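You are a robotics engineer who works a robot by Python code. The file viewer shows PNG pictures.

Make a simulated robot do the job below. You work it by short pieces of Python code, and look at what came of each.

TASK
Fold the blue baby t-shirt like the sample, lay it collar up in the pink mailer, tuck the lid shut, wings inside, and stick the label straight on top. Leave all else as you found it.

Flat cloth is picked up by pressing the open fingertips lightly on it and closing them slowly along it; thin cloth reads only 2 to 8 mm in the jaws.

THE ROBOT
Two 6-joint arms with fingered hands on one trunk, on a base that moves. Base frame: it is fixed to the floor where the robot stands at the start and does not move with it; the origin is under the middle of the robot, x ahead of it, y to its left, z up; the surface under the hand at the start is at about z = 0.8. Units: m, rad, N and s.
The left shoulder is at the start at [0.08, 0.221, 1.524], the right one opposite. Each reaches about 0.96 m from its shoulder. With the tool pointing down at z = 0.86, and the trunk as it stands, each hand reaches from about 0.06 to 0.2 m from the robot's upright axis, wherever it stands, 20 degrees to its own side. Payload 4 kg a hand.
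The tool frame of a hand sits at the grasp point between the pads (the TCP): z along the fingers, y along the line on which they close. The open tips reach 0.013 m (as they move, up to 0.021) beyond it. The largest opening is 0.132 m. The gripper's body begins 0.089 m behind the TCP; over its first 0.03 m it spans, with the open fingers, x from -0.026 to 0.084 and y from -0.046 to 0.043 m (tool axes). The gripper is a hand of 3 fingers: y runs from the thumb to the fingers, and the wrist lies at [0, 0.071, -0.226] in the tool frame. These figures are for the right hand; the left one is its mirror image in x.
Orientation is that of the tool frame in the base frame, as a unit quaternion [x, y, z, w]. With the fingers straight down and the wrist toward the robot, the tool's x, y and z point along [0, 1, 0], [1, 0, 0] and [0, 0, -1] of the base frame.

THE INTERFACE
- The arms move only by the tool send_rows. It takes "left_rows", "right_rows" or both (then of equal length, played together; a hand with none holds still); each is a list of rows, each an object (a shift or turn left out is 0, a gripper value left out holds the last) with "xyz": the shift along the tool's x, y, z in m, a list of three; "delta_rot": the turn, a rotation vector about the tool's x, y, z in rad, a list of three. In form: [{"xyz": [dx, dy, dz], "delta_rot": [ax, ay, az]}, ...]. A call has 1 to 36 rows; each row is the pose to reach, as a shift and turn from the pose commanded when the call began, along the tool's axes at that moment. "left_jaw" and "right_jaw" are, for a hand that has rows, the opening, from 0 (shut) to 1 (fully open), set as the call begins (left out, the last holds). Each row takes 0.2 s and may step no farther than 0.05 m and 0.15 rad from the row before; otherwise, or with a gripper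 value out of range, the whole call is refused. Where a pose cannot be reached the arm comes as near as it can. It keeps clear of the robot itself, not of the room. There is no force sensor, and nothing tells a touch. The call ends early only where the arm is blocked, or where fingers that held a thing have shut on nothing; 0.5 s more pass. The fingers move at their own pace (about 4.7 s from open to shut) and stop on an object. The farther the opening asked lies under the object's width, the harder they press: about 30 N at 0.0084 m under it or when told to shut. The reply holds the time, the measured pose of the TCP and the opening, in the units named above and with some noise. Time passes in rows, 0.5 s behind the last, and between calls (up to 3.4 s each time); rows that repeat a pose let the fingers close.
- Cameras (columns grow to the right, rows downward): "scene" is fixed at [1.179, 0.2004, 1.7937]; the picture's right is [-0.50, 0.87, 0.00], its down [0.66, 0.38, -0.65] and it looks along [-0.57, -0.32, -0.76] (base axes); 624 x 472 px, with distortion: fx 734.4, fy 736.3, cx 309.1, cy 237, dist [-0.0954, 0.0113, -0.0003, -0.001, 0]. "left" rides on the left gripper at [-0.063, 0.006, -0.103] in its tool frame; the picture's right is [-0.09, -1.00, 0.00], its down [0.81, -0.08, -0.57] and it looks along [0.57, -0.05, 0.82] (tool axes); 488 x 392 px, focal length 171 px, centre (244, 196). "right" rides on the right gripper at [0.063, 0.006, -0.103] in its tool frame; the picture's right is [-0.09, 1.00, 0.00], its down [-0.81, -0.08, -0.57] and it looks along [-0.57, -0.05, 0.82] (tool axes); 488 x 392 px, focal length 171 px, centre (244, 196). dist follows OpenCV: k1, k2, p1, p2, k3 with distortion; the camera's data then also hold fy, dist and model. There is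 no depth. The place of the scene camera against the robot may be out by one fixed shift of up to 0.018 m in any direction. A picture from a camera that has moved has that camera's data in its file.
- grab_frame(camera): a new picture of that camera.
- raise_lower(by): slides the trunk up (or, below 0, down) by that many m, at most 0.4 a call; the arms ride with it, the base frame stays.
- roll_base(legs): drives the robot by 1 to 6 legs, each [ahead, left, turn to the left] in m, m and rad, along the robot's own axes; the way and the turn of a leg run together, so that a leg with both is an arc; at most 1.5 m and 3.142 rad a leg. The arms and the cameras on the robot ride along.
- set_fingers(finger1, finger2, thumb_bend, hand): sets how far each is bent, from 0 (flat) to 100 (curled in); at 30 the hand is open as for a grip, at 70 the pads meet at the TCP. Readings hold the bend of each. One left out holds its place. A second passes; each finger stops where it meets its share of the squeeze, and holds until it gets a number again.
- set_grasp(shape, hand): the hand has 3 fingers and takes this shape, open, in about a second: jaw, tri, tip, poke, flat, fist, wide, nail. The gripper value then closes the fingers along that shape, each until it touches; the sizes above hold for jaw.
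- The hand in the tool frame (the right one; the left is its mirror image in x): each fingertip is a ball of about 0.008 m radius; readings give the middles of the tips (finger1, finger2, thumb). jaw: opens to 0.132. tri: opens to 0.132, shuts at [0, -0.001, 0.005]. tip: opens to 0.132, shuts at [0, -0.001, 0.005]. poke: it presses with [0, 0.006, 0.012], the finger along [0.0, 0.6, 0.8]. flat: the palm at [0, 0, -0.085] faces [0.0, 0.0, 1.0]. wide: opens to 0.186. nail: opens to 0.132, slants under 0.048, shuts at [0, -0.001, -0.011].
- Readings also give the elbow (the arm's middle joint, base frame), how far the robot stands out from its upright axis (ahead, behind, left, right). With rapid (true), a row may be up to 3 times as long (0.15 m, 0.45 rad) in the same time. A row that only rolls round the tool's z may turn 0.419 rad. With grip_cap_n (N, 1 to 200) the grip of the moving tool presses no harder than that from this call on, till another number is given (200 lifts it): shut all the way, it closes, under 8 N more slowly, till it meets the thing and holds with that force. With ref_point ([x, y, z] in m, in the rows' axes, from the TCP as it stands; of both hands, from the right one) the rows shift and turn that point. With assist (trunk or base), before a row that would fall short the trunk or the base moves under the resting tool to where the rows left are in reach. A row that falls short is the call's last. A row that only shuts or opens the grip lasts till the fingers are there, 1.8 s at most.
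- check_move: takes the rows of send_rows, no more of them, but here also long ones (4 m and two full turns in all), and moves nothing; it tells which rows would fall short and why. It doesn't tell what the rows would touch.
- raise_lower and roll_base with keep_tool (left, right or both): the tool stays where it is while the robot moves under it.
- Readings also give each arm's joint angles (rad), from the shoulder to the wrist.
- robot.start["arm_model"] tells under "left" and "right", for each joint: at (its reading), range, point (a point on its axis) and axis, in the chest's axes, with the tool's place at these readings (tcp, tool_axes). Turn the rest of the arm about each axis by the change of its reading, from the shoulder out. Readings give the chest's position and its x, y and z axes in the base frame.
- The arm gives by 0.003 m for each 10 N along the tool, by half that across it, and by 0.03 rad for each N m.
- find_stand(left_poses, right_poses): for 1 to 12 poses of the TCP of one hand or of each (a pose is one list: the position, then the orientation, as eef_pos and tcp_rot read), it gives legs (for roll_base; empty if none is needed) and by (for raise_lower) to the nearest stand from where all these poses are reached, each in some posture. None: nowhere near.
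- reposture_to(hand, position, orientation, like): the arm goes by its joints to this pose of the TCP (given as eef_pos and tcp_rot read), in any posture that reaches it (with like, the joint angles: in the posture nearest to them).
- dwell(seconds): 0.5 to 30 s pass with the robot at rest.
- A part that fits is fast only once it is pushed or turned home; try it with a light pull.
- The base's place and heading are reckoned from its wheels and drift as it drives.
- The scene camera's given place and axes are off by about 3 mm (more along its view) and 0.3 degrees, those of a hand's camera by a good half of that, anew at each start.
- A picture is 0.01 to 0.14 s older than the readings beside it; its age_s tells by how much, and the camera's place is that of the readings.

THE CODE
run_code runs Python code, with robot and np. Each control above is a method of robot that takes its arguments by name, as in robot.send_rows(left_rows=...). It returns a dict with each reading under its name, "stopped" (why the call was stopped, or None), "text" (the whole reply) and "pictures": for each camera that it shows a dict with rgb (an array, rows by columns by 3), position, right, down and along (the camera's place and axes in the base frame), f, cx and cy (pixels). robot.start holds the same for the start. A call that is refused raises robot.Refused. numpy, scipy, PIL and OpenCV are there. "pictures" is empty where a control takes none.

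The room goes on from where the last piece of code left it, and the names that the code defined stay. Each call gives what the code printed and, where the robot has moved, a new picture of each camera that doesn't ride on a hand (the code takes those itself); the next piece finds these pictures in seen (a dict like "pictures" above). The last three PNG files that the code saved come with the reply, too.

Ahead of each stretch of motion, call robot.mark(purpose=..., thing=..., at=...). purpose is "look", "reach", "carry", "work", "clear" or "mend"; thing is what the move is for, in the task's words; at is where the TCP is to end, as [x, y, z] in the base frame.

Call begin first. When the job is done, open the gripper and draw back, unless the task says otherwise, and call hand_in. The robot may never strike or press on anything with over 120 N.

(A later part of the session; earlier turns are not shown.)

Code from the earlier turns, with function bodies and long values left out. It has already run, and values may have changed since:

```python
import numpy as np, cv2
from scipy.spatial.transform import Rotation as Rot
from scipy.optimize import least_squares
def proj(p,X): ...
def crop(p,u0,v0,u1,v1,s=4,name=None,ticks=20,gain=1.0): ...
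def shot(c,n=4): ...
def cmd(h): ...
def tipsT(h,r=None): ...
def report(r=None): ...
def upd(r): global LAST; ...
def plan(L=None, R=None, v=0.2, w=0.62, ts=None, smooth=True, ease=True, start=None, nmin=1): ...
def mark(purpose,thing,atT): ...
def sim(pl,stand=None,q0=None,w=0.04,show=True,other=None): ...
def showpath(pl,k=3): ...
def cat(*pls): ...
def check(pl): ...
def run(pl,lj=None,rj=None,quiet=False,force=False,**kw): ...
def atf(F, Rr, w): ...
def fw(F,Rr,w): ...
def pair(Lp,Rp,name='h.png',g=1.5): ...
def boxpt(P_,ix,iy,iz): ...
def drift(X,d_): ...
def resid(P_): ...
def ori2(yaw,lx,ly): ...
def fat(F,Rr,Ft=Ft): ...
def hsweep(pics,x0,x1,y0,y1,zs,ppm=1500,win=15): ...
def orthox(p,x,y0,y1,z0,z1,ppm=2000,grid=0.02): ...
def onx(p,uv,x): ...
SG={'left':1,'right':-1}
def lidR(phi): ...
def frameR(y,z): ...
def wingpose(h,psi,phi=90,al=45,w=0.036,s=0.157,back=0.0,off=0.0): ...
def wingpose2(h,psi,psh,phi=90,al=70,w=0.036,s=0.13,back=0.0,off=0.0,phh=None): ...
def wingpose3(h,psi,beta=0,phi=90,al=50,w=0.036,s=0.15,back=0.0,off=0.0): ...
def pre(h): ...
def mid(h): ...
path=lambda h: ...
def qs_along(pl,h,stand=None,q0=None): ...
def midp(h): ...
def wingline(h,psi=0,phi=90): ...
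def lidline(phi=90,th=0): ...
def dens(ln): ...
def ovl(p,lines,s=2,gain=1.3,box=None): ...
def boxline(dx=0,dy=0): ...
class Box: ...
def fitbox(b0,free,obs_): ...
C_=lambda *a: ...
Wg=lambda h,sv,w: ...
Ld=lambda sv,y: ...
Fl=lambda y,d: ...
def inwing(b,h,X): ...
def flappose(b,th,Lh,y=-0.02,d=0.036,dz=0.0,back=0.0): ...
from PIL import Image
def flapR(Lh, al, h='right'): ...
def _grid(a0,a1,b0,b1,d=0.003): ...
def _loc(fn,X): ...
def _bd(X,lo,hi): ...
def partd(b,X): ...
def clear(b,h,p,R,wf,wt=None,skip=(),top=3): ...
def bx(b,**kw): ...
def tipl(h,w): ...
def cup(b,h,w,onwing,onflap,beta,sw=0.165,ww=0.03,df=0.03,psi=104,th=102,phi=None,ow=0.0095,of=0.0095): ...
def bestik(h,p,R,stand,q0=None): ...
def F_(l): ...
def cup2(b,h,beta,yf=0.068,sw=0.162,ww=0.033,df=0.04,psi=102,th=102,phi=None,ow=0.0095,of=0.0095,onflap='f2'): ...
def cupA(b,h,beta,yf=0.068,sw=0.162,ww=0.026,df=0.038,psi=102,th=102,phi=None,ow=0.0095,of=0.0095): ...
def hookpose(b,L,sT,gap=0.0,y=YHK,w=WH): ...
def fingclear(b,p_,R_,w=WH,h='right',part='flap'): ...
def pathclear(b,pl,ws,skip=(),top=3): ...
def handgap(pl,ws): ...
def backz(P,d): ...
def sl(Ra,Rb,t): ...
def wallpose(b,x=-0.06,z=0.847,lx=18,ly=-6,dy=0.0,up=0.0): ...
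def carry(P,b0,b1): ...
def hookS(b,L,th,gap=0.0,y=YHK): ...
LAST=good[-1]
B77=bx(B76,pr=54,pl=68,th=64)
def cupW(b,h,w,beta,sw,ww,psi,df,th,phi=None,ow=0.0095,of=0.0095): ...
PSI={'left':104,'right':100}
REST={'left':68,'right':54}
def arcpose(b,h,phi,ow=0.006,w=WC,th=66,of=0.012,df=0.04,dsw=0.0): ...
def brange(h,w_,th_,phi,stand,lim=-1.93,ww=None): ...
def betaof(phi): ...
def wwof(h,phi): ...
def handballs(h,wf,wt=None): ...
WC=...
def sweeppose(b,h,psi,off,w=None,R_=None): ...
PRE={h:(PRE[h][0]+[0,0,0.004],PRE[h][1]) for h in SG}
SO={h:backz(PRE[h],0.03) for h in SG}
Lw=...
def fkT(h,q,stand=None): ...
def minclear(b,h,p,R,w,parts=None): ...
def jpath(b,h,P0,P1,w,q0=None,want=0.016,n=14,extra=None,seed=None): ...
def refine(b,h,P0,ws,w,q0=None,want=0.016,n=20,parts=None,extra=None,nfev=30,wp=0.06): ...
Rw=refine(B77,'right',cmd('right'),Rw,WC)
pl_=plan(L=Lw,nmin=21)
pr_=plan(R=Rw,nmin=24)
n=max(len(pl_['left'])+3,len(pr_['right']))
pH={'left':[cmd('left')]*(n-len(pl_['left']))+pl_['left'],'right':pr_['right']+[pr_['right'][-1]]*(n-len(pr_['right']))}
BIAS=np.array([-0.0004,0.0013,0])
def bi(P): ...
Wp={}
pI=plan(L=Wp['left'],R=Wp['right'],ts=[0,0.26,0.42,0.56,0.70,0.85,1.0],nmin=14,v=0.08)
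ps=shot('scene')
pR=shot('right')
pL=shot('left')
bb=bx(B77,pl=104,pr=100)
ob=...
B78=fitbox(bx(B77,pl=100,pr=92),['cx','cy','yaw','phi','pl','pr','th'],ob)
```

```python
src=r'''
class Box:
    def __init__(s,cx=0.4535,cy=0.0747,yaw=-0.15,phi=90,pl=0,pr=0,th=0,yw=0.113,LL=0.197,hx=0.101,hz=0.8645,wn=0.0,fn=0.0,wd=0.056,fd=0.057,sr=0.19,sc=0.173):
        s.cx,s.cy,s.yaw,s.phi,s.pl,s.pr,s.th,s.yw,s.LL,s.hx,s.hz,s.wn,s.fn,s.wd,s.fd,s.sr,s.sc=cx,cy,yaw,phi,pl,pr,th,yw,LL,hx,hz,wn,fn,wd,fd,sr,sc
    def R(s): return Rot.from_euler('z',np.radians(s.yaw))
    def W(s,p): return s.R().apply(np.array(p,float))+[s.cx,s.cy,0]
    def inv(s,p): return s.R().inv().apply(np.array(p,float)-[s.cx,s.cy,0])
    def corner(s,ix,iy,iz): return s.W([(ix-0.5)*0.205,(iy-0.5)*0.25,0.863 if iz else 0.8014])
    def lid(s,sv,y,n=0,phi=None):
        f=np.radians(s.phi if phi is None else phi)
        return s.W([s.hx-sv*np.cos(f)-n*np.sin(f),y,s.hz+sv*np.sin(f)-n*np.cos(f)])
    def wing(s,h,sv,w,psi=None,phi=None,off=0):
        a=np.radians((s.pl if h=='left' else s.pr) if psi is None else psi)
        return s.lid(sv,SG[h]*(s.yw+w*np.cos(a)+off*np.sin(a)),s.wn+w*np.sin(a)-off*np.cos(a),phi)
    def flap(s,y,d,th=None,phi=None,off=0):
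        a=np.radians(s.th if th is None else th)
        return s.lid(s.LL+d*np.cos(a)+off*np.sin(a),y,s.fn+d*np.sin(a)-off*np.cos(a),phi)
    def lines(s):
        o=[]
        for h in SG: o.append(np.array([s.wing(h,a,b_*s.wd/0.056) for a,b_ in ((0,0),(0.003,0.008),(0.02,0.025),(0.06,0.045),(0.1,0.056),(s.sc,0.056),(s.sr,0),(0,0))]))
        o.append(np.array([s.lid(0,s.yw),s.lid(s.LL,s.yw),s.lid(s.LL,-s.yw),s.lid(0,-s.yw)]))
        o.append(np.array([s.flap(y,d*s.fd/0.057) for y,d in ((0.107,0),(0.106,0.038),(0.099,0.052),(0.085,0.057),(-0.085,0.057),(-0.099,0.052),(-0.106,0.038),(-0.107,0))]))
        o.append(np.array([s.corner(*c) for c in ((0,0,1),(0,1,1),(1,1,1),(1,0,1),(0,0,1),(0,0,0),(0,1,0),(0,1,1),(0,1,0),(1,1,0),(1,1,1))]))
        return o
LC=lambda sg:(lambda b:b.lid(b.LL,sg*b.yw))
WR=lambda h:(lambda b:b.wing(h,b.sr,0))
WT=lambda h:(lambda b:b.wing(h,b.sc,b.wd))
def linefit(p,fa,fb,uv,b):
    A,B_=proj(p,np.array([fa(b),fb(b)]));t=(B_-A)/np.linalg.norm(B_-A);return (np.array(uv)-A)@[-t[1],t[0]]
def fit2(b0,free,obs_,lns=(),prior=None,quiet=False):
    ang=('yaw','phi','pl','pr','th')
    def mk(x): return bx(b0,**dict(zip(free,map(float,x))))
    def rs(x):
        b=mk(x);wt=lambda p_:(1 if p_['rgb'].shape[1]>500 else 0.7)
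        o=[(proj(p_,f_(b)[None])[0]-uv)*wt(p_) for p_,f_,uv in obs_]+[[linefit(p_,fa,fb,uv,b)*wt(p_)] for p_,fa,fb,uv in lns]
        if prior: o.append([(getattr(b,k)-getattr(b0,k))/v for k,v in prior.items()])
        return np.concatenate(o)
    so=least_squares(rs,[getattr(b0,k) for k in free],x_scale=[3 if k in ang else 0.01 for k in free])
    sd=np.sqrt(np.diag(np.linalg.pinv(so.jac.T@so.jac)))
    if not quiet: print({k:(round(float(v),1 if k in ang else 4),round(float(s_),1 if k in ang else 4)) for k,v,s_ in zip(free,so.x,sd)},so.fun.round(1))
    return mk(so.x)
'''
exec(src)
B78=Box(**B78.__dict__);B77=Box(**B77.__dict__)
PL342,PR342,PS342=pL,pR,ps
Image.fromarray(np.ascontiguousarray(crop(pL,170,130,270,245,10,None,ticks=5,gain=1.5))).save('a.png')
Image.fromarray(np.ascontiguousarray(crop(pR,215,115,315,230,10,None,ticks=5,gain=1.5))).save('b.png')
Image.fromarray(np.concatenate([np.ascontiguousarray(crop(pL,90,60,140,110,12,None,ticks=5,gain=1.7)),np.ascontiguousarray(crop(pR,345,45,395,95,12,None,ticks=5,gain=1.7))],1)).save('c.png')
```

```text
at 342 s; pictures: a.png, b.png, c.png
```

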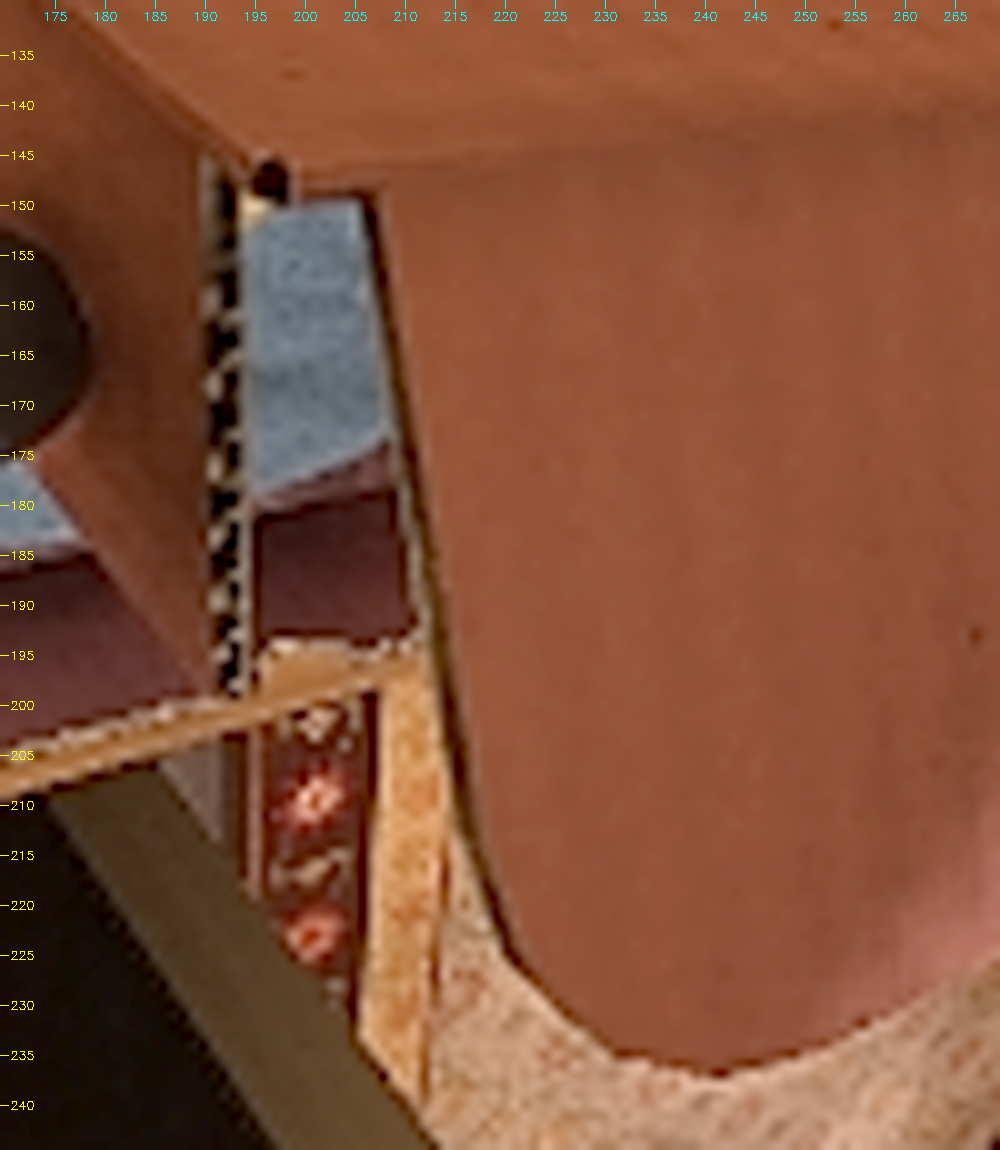

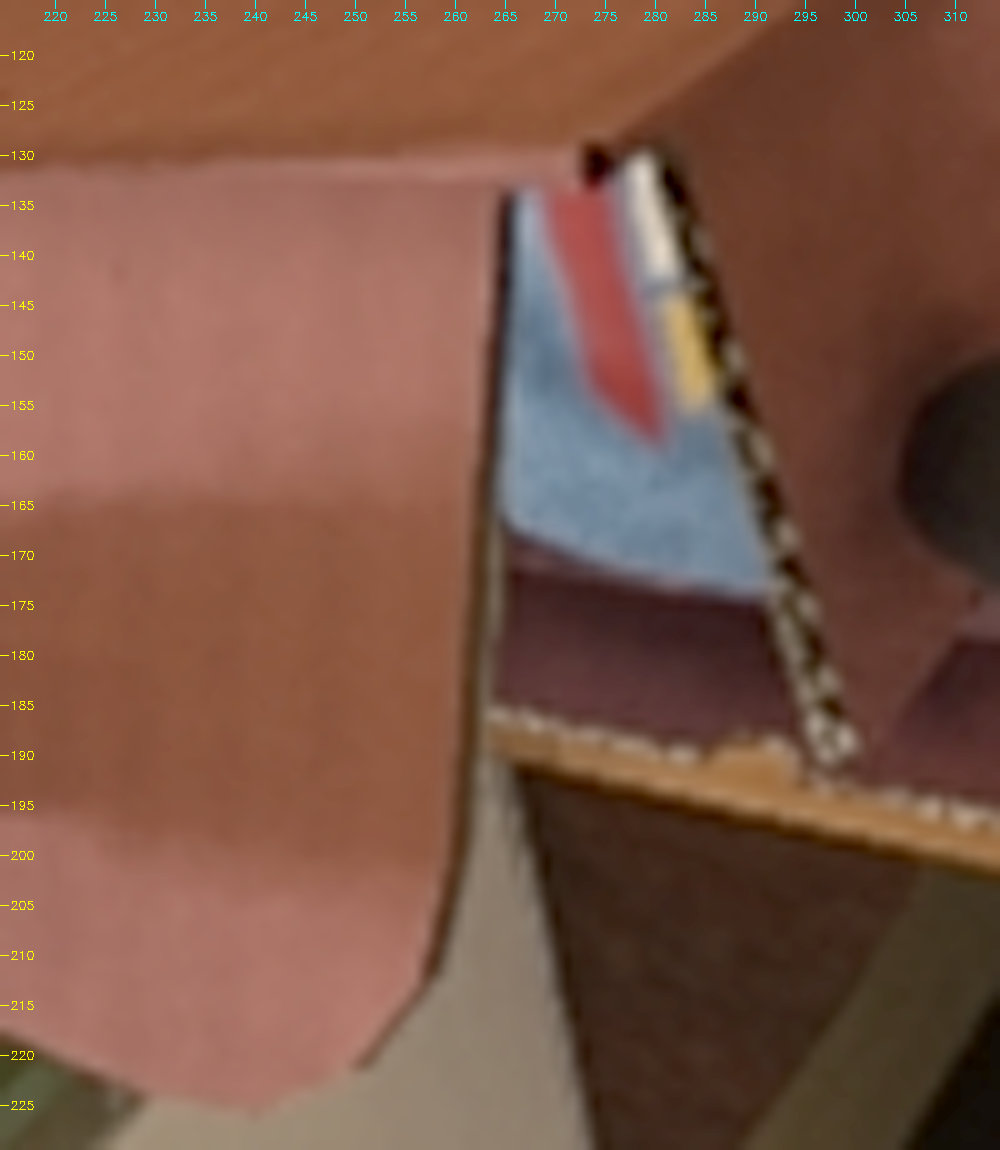

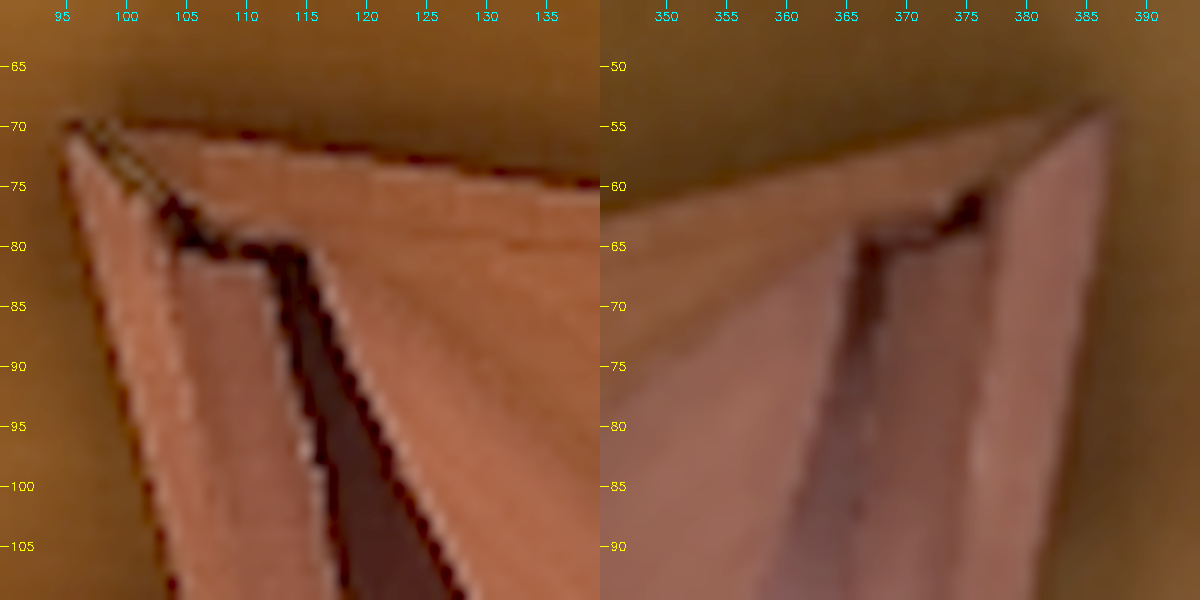

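```python
_oi=Box.__init__
def _ni(s,*a,bl=0.205,bw=0.25,**k):
    _oi(s,*a,**k);s.bl,s.bw=bl,bw
Box.__init__=_ni
Box.corner=lambda s,ix,iy,iz: s.W([(ix-0.5)*s.bl,(iy-0.5)*s.bw,0.863 if iz else 0.8014])
B78=Box(**B78.__dict__);B77=Box(**B77.__dict__)
ob=[(ps,C_(1,1,1),(271.5,254.8)),(ps,C_(1,1,0),(272.8,279)),(ps,C_(0,1,1),(389,226.5)),(ps,C_(0,1,0),(386.3,250.8)),
(pL,LC(1),(196.5,147.5)),(pL,WR('left'),(191.5,145)),(pL,WT('left'),(193,199.5)),(pL,LC(-1),(364.5,130.5)),(pL,C_(1,0,1),(262.5,96)),(pL,C_(1,1,1),(103,77)),(pL,C_(1,1,0),(95,70)),
(pR,LC(-1),(274,130.5)),(pR,WR('right'),(280.5,128.5)),(pR,WT('right'),(298.5,190.5)),(pR,LC(1),(122,135.5)),(pR,C_(1,0,1),(377.5,60.5)),(pR,C_(1,0,0),(387,53)),
(pL,lambda b:b.lid(0.001,b.yw),(116,80.5)),(pR,lambda b:b.lid(0.001,-b.yw),(365,63.5))]
FT=(lambda b:b.flap(-0.08,b.fd),lambda b:b.flap(0.08,b.fd))
FW=(lambda b:b.W([-b.bl/2+0.001,-0.1,0.863]),lambda b:b.W([-b.bl/2+0.001,0.1,0.863]))
ln=[(pL,*FT,(265,229)),(pL,*FT,(340,188.5)),(pR,*FT,(220,220)),(pR,*FT,(155,192.5)),(pL,*FW,(180,202)),(pL,*FW,(150,210.3)),(pR,*FW,(275,188)),(pR,*FW,(310,195.5))]
B79=fit2(B78,['cx','cy','yaw','phi','pl','pr','th','yw','LL','hx','hz','bl','bw','sr','wd','sc'],ob,ln,prior={'LL':0.002,'hx':0.002,'hz':0.001,'wd':0.0015,'sc':0.002,'sr':0.003})
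for h in SG: print(h,inwing(B79,h,np.array(tipsT(h))[:1]).round(4),_loc(lambda a,c,n:B79.flap(a,c,off=n),np.array(tipsT(h))[2:]).round(4))
Image.fromarray(ovl(pL,B79.lines(),4,1.3,(80,40,400,260))).save('a.png')
Image.fromarray(ovl(pR,B79.lines(),4,1.3,(88,40,408,260))).save('b.png')
```

```text
{'cx': (0.4547, 0.0006), 'cy': (0.0797, 0.0004), 'yaw': (0.0, 0.1), 'phi': (89.5, 0.3), 'pl': (102.1, 1.3), 'pr': (94.0, 1.4), 'th': (62.2, 1.6), 'yw': (0.1121, 0.0005), 'LL': (0.198, 0.001), 'hx': (0.1013, 0.001), 'hz': (0.8647, 0.0009), 'bl': (0.2042, 0.0012), 'bw': (0.2471, 0.0011), 'sr': (0.1932, 0.0013), 'wd': (0.0551, 0.0012), 'sc': (0.1716, 0.0015)} [-0.   0.9  0.  -0.1 -0.3  0.1 -0.6 -0.7 -0.6  0.2 -0.3 -0.7  0.1  0.1  0.1  1.2  0.1  0.7  0.1  0.1  1.   0.3  0.2  0.4 -0.9 -0.8 -0.1  0.4  0.7  0.2  0.8 -0.6  0.1 -0.   0.3 -0.4  0.   0.3 -0.4
  0.5  0.3 -0.4  0.5  0.6  0.3  0.1  0.5  0.1  0.2 -0.6 -0.7  1.1]
left [[0.1629 0.0226 0.0061]] [[0.0347 0.0372 0.0123]]
right [[0.1631 0.0328 0.0101]] [[-0.042   0.0397  0.0121]]
at 342 s; pictures: a.png, b.png
```

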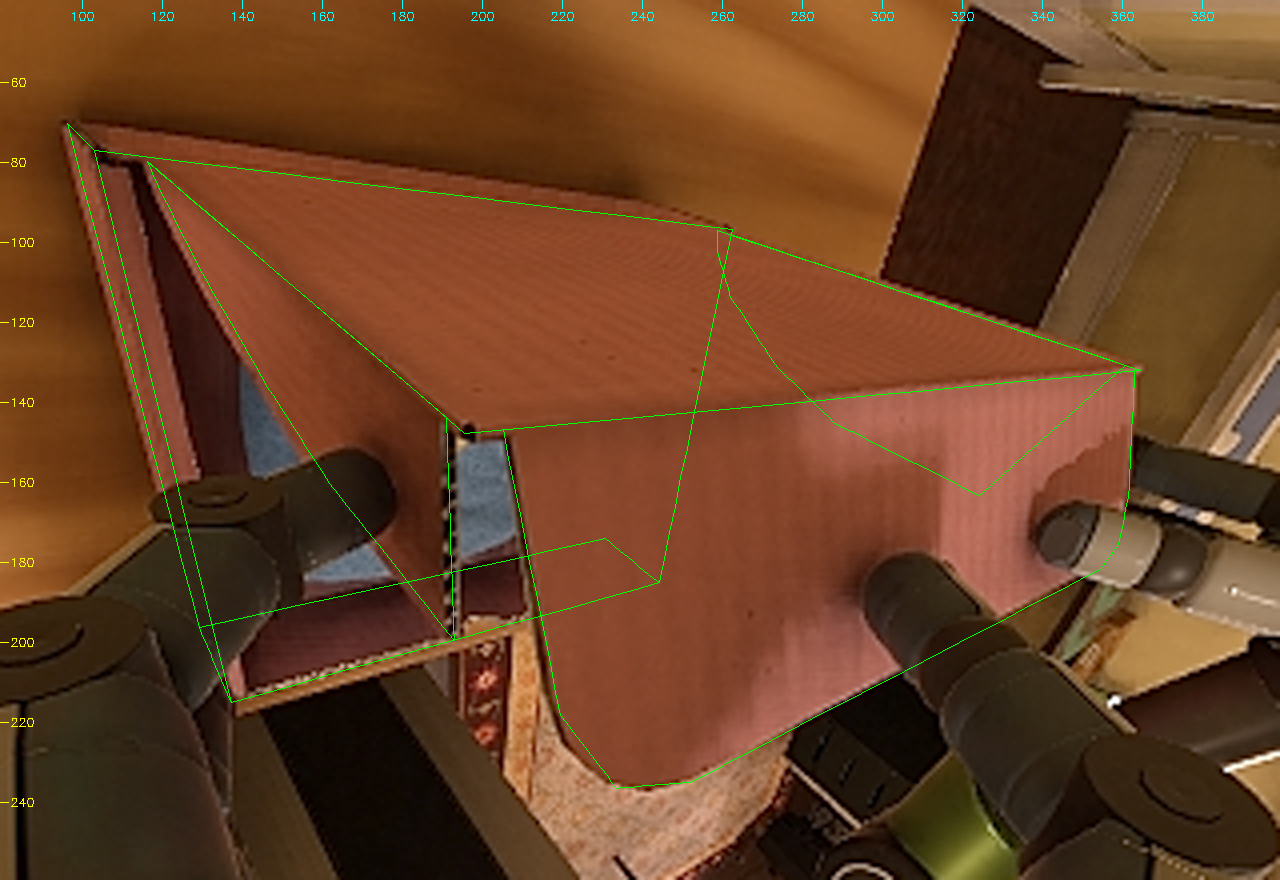

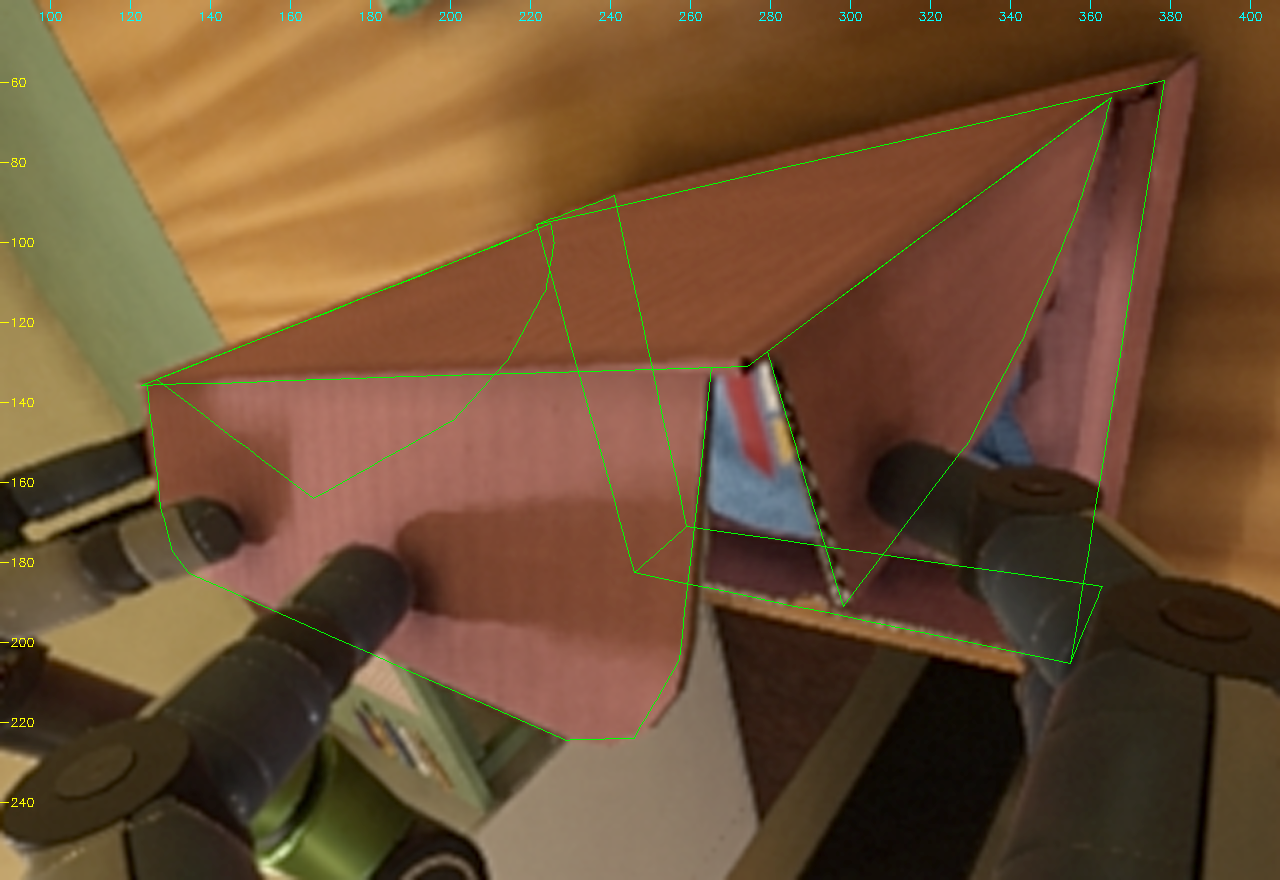

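```python
src=r'''
def lidF(b,phi):
    o=b.lid(0,0,phi=phi);E=np.c_[b.lid(1,0,phi=phi)-o,b.lid(0,1,phi=phi)-o,b.lid(0,0,n=1,phi=phi)-o];return o,E
class Hold:
    """hand pose kept in lid coordinates (s,y,n), pivot = finger1 tip"""
    def __init__(s,b,h,P,tip=None):
        s.h=h;s.a=np.array(LAST[h+'_fingertips'][0]) if tip is None else tip;s.t=np.array(LAST[h+'_fingertips'][2])
        o,E=lidF(b,b.phi);s.c=E.T@(P[0]+P[1].apply(s.a)-o);s.M=E.T@P[1].as_matrix();s.det=np.linalg.det(E)
    def copy(s):
        import copy;return copy.deepcopy(s)
    def m(s,psi): a=np.radians(psi);return np.array([0,SG[s.h]*np.sin(a),-np.cos(a)])
    def turn(s,rv,psi):
        s.M=Rot.from_rotvec(rv).as_matrix()@s.M;s.c=s.c+np.cross(rv,0.008*s.m(psi))
    def u(s): v=s.M@(s.t-s.a);return v/np.linalg.norm(v)
    def beta(s,db,psi):
        u=s.u();z=s.M[:,2];sg=np.sign(np.cross(u,z)[2]) if abs(np.cross(u,z)[2])>0.05 else 1
        s.turn(u*sg*np.radians(db),psi)
    def thumb(s): return s.c+s.M@(s.t-s.a)
    def pose(s,b,phi):
        o,E=lidF(b,phi);R_=Rot.from_matrix(E@s.M);return o+E@s.c-R_.apply(s.a),R_
def easeu(n,a=0.2):
    t=np.linspace(0,1,400);v=np.minimum(1,np.minimum(t,1-t)/a+0.02);c=np.cumsum(v);c=(c-c[0])/(c[-1]-c[0]);return np.interp(np.arange(1,n+1)/n,t,c)
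def arcplan(b,H,phi0,phi1,n,sq={'left':0,'right':0},psi={'left':104,'right':98},sqf=0.3):
    pl={};H2={}
    for h in H:
        k=H[h].copy();rows=[];ph=phi0;done=0
        for i,e in enumerate(easeu(n)):
            p2=phi0+(phi1-phi0)*e;k.beta(betaof(p2)-betaof(ph),psi[h]);ph=p2
            f_=min(1,(i+1)/(n*sqf));k.c=k.c-k.m(psi[h])*sq[h]*(f_-done);done=f_
            rows.append(k.pose(b,ph))
        pl[h]=rows;H2[h]=k
    return pl,H2
'''
exec(src)
H0={h:Hold(B79,h,cmd(h)) for h in SG}
for h in SG: print(H0[h].det,H0[h].c.round(4),H0[h].thumb().round(4),H0[h].M[:,2].round(2))
pJ,H1=arcplan(B79,H0,B79.phi,50,13,sq={'left':0.001,'right':0.002})
pK,H2=arcplan(B79,H1,50,20,11)
for h in SG: print(H2[h].c.round(4),H2[h].thumb().round(4),H2[h].M[:,2].round(2))
sim(cat(pJ,pK),w=0.08);handgap(cat(pJ,pK),{'left':WC,'right':WC})
for a,b_ in list(zip(qs_along(cat(pJ,pK),'left'),qs_along(cat(pJ,pK),'right')))[::2]: print(a,b_)
print(check(cat(pJ,pK)))
```

```text
0.9999999999999998 [0.1626 0.1139 0.0245] [0.2264 0.0358 0.0285] [-0.78 -0.63  0.02]
0.9999999999999998 [ 0.1629 -0.1179  0.0324] [ 0.2276 -0.0404  0.0291] [-0.78  0.63  0.01]
[0.164  0.1139 0.0205] [0.2278 0.0357 0.0245] [-0.57 -0.43  0.7 ]
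[ 0.1633 -0.1165  0.0282] [ 0.228  -0.039   0.0249] [-0.54  0.46  0.7 ]
rows 24 {'left-lid': (0.017, (0, 'f1d')), 'right-lid': (0.024, (0, 'f1d')), 'right-box': (0.046, (23, 'f2d'))}
  left ikerr 0.0000 min [ 0.08 -0.54  2.01  1.05 -1.86  0.96] max [ 0.23  0.04  2.23  1.45 -1.75  2.07] end [ 0.08 -0.54  2.18  1.05 -1.77  0.96] maxstep 0.09
  right ikerr 0.0000 min [ 0.11 -0.53  2.03  1.09 -1.85  0.97] max [ 0.23  0.02  2.22  1.44 -1.71  2.12] end [ 0.11 -0.53  2.13  1.09 -1.8   0.97] maxstep 0.09
hand gap 0.058 at 3
[0.15, 0.04, 2.01, 1.44, -1.75, 2.07] [0.14, 0.02, 2.03, 1.42, -1.71, 2.12]
[0.16, -0.04, 2.07, 1.45, -1.76, 1.98] [0.15, -0.06, 2.09, 1.43, -1.71, 2.02]
[0.17, -0.14, 2.14, 1.45, -1.77, 1.84] [0.17, -0.16, 2.16, 1.44, -1.72, 1.88]
[0.19, -0.23, 2.19, 1.44, -1.78, 1.69] [0.19, -0.25, 2.2, 1.44, -1.74, 1.72]
[0.21, -0.32, 2.22, 1.42, -1.8, 1.52] [0.21, -0.34, 2.22, 1.44, -1.76, 1.55]
[0.22, -0.39, 2.23, 1.39, -1.83, 1.38] [0.22, -0.4, 2.22, 1.41, -1.8, 1.4]
[0.22, -0.41, 2.23, 1.37, -1.84, 1.32] [0.23, -0.43, 2.21, 1.4, -1.81, 1.34]
[0.23, -0.44, 2.23, 1.35, -1.84, 1.25] [0.23, -0.45, 2.21, 1.38, -1.82, 1.27]
[0.21, -0.48, 2.22, 1.29, -1.86, 1.15] [0.22, -0.48, 2.19, 1.32, -1.84, 1.17]
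[0.19, -0.5, 2.21, 1.21, -1.85, 1.07] [0.2, -0.5, 2.18, 1.25, -1.85, 1.09]
[0.14, -0.53, 2.19, 1.13, -1.82, 1.01] [0.16, -0.51, 2.16, 1.17, -1.83, 1.02]
[0.09, -0.54, 2.18, 1.06, -1.78, 0.97] [0.11, -0.52, 2.14, 1.1, -1.8, 0.97]
True
at 342 s; pictures: scene
```

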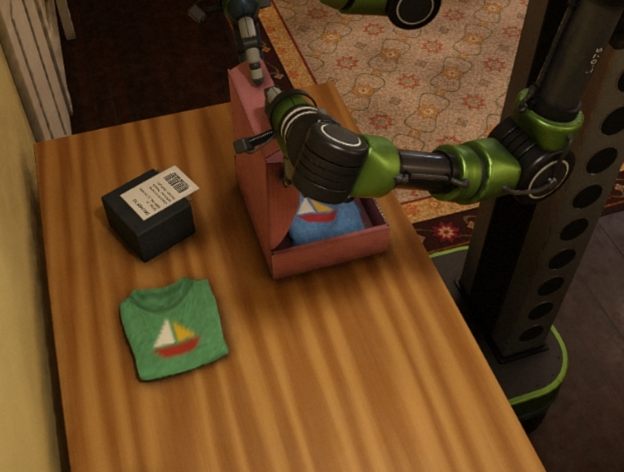

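```python
mark('work','mailer lid, wings held in',pJ['left'][-1][0])
run(pJ)
print(LAST['left_fingertips'],LAST['right_fingertips'])
ps=shot('scene');pR=shot('right');pL=shot('left')
bb=bx(B79,phi=50,pl=106,pr=98)
Image.fromarray(ovl(pL,bb.lines(),4,1.3,(40,0,400,280))).save('a.png')
Image.fromarray(ovl(pR,bb.lines(),4,1.3,(88,0,448,280))).save('b.png')
Image.fromarray(ovl(ps,bb.lines(),5,1.2,(210,70,420,300))).save('c.png')
```

```text
t 345.3 stopped None
left T [0.405  0.1552 0.9993] yaw 67.7 z [ 0.28 -0.6  -0.75] err mm [ 0.6 -1.3  0.1] rot 0.002 w 0.0866 bend [44.0, 23.0, 45.0] q [ 0.22 -0.42  0.    2.24  1.37 -1.83  1.31]
right T [ 0.4014 -0.0011  0.9976] yaw -70.9 z [ 0.28  0.61 -0.74] err mm [-0.4 -1.3  0.8] rot 0.004 w 0.0863 bend [44.0, 24.0, 46.0] q [ 0.23 -0.44  0.    2.23  1.4  -1.81  1.34]
[[-0.012, 0.052, 0.0051], [0.012, 0.0807, 0.0018], [0.0, -0.0492, 0.0044]] [[0.0126, 0.052, 0.0056], [-0.0116, 0.0796, 0.002], [-0.0004, -0.0494, 0.0031]]
at 345 s; pictures: scene, a.png, b.png, c.png
```

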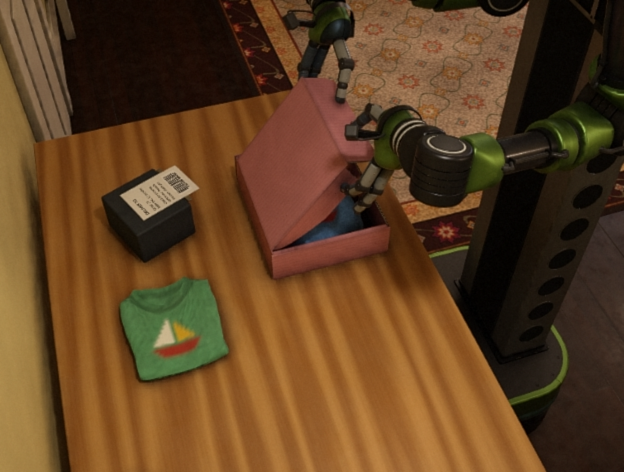

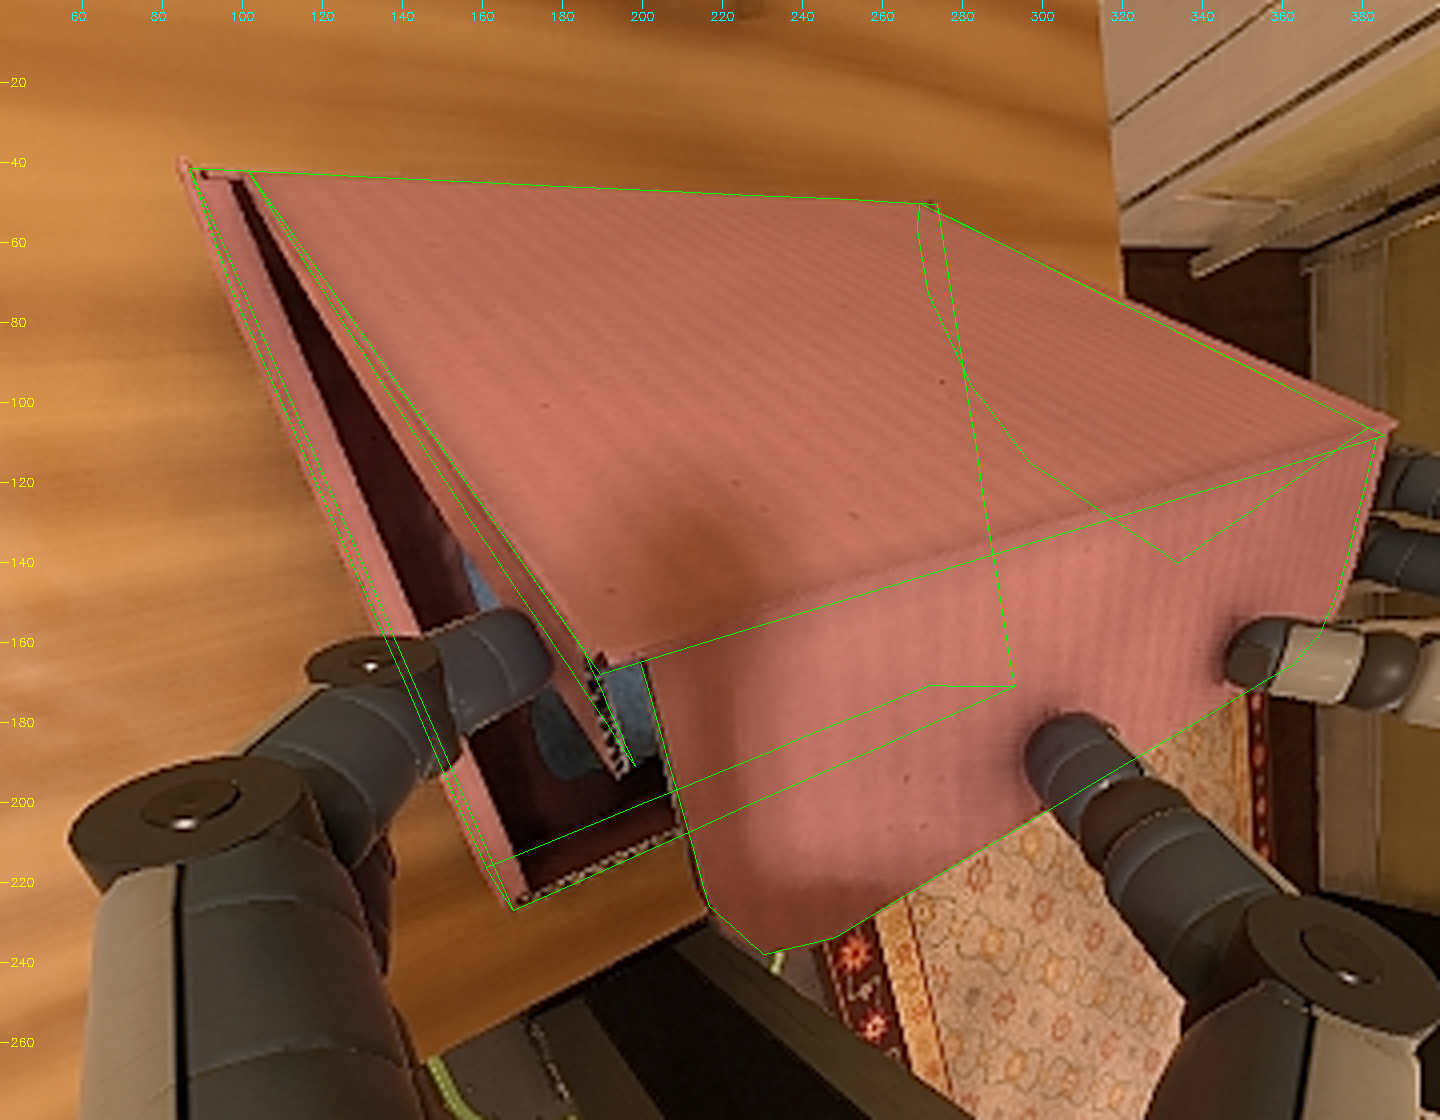

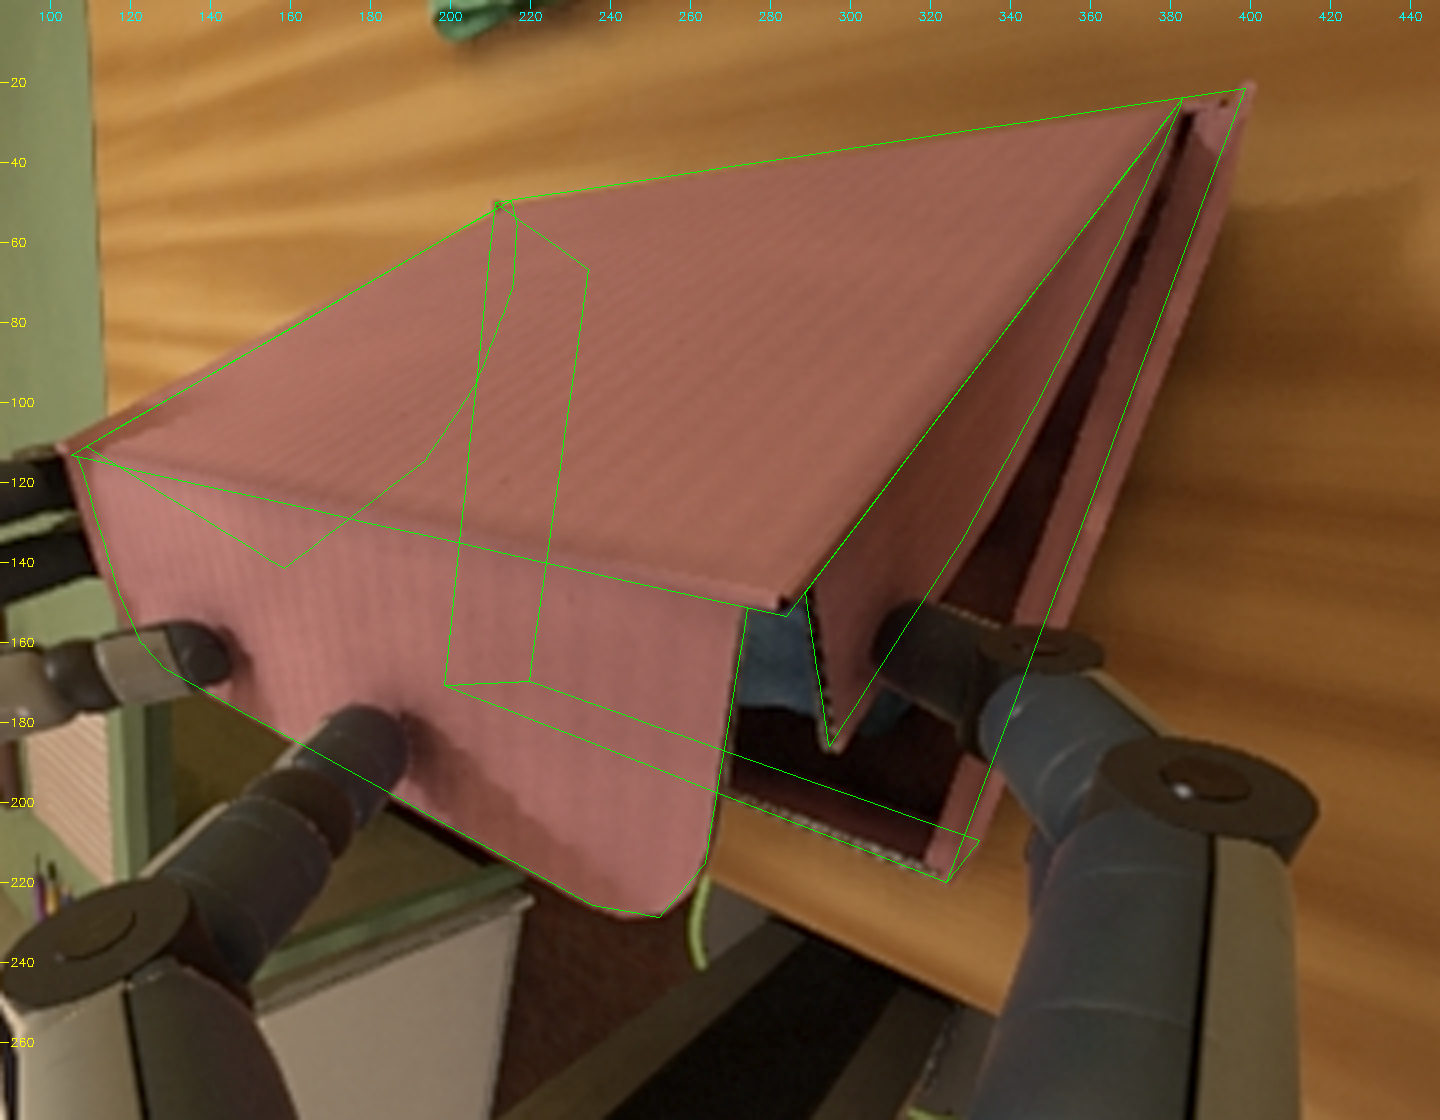

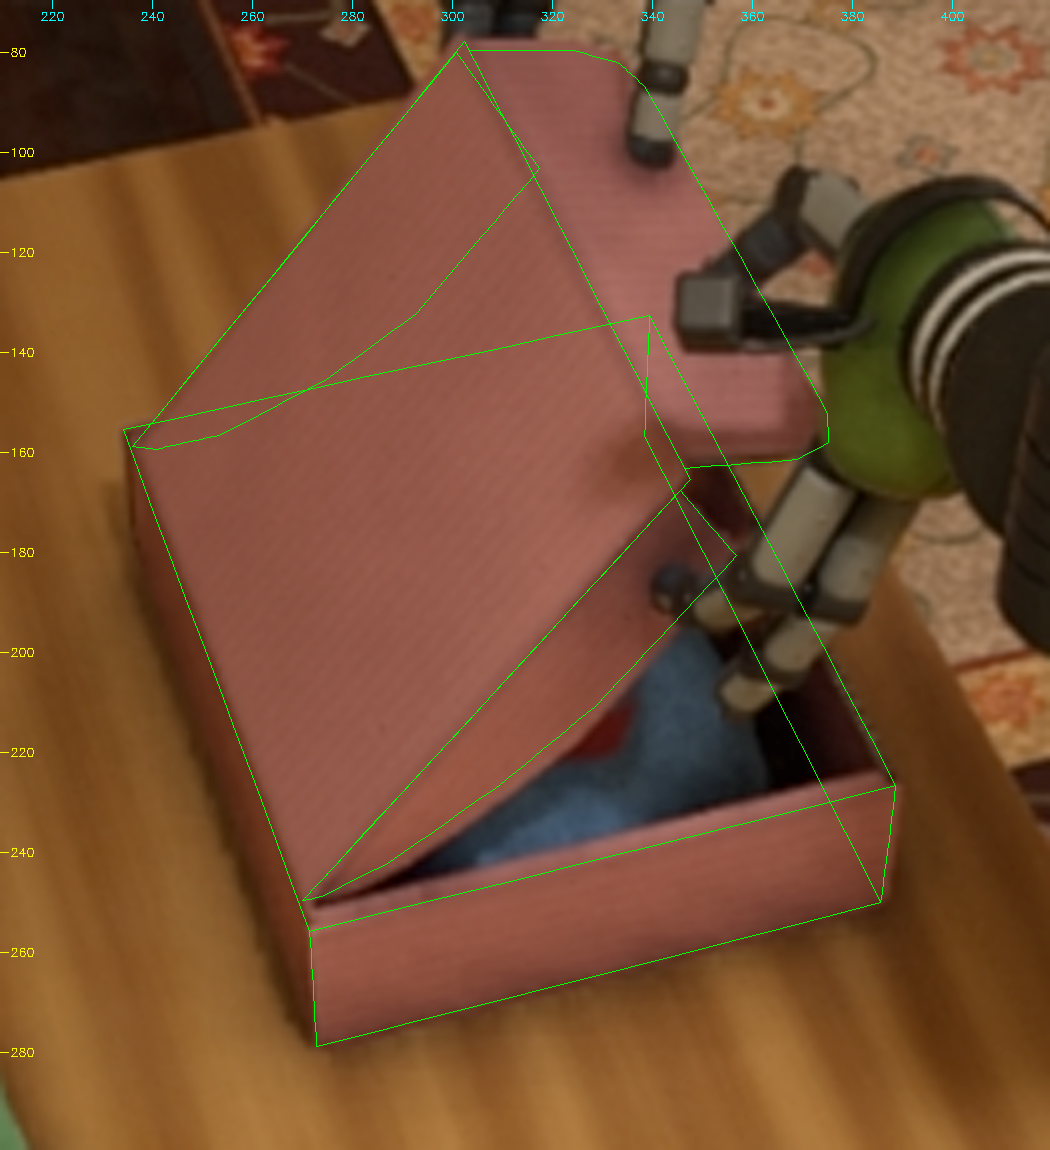

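```python
pK,H2=arcplan(B79,H1,50,19.5,11,sq={'left':0.0007,'right':0.0007})
mark('work','mailer lid, wings held in',pK['left'][-1][0])
run(pK)
print(LAST['left_fingertips'],LAST['right_fingertips'])
ps=shot('scene');pR=shot('right');pL=shot('left')
bb=bx(B79,phi=20.5,pl=104,pr=98)
Image.fromarray(ovl(pL,bb.lines(),4,1.3,(40,0,420,280))).save('a.png')
Image.fromarray(ovl(pR,bb.lines(),4,1.3,(68,0,448,280))).save('b.png')
Image.fromarray(ovl(ps,bb.lines(),5,1.2,(210,70,440,300))).save('c.png')
```

```text
t 348.0 stopped None
left T [0.3575 0.1564 0.9107] yaw 58.5 z [ 0.3  -0.42 -0.85] err mm [ 0.4 -1.   0.4] rot 0.006 w 0.087 bend [43.0, 23.0, 45.0] q [ 0.08 -0.56  0.    2.18  1.04 -1.75  0.95]
right T [ 0.356  -0.0017  0.9062] yaw -59.0 z [ 0.28  0.46 -0.85] err mm [-0.8 -1.4  0.1] rot 0.006 w 0.0871 bend [43.0, 24.0, 46.0] q [ 0.1  -0.54  0.    2.14  1.08 -1.78  0.95]
[[-0.012, 0.052, 0.0051], [0.012, 0.0807, 0.0018], [0.0, -0.0492, 0.0044]] [[0.0126, 0.052, 0.0056], [-0.0116, 0.0796, 0.002], [-0.0004, -0.0494, 0.0031]]
at 348 s; pictures: scene, a.png, b.png, c.png
```

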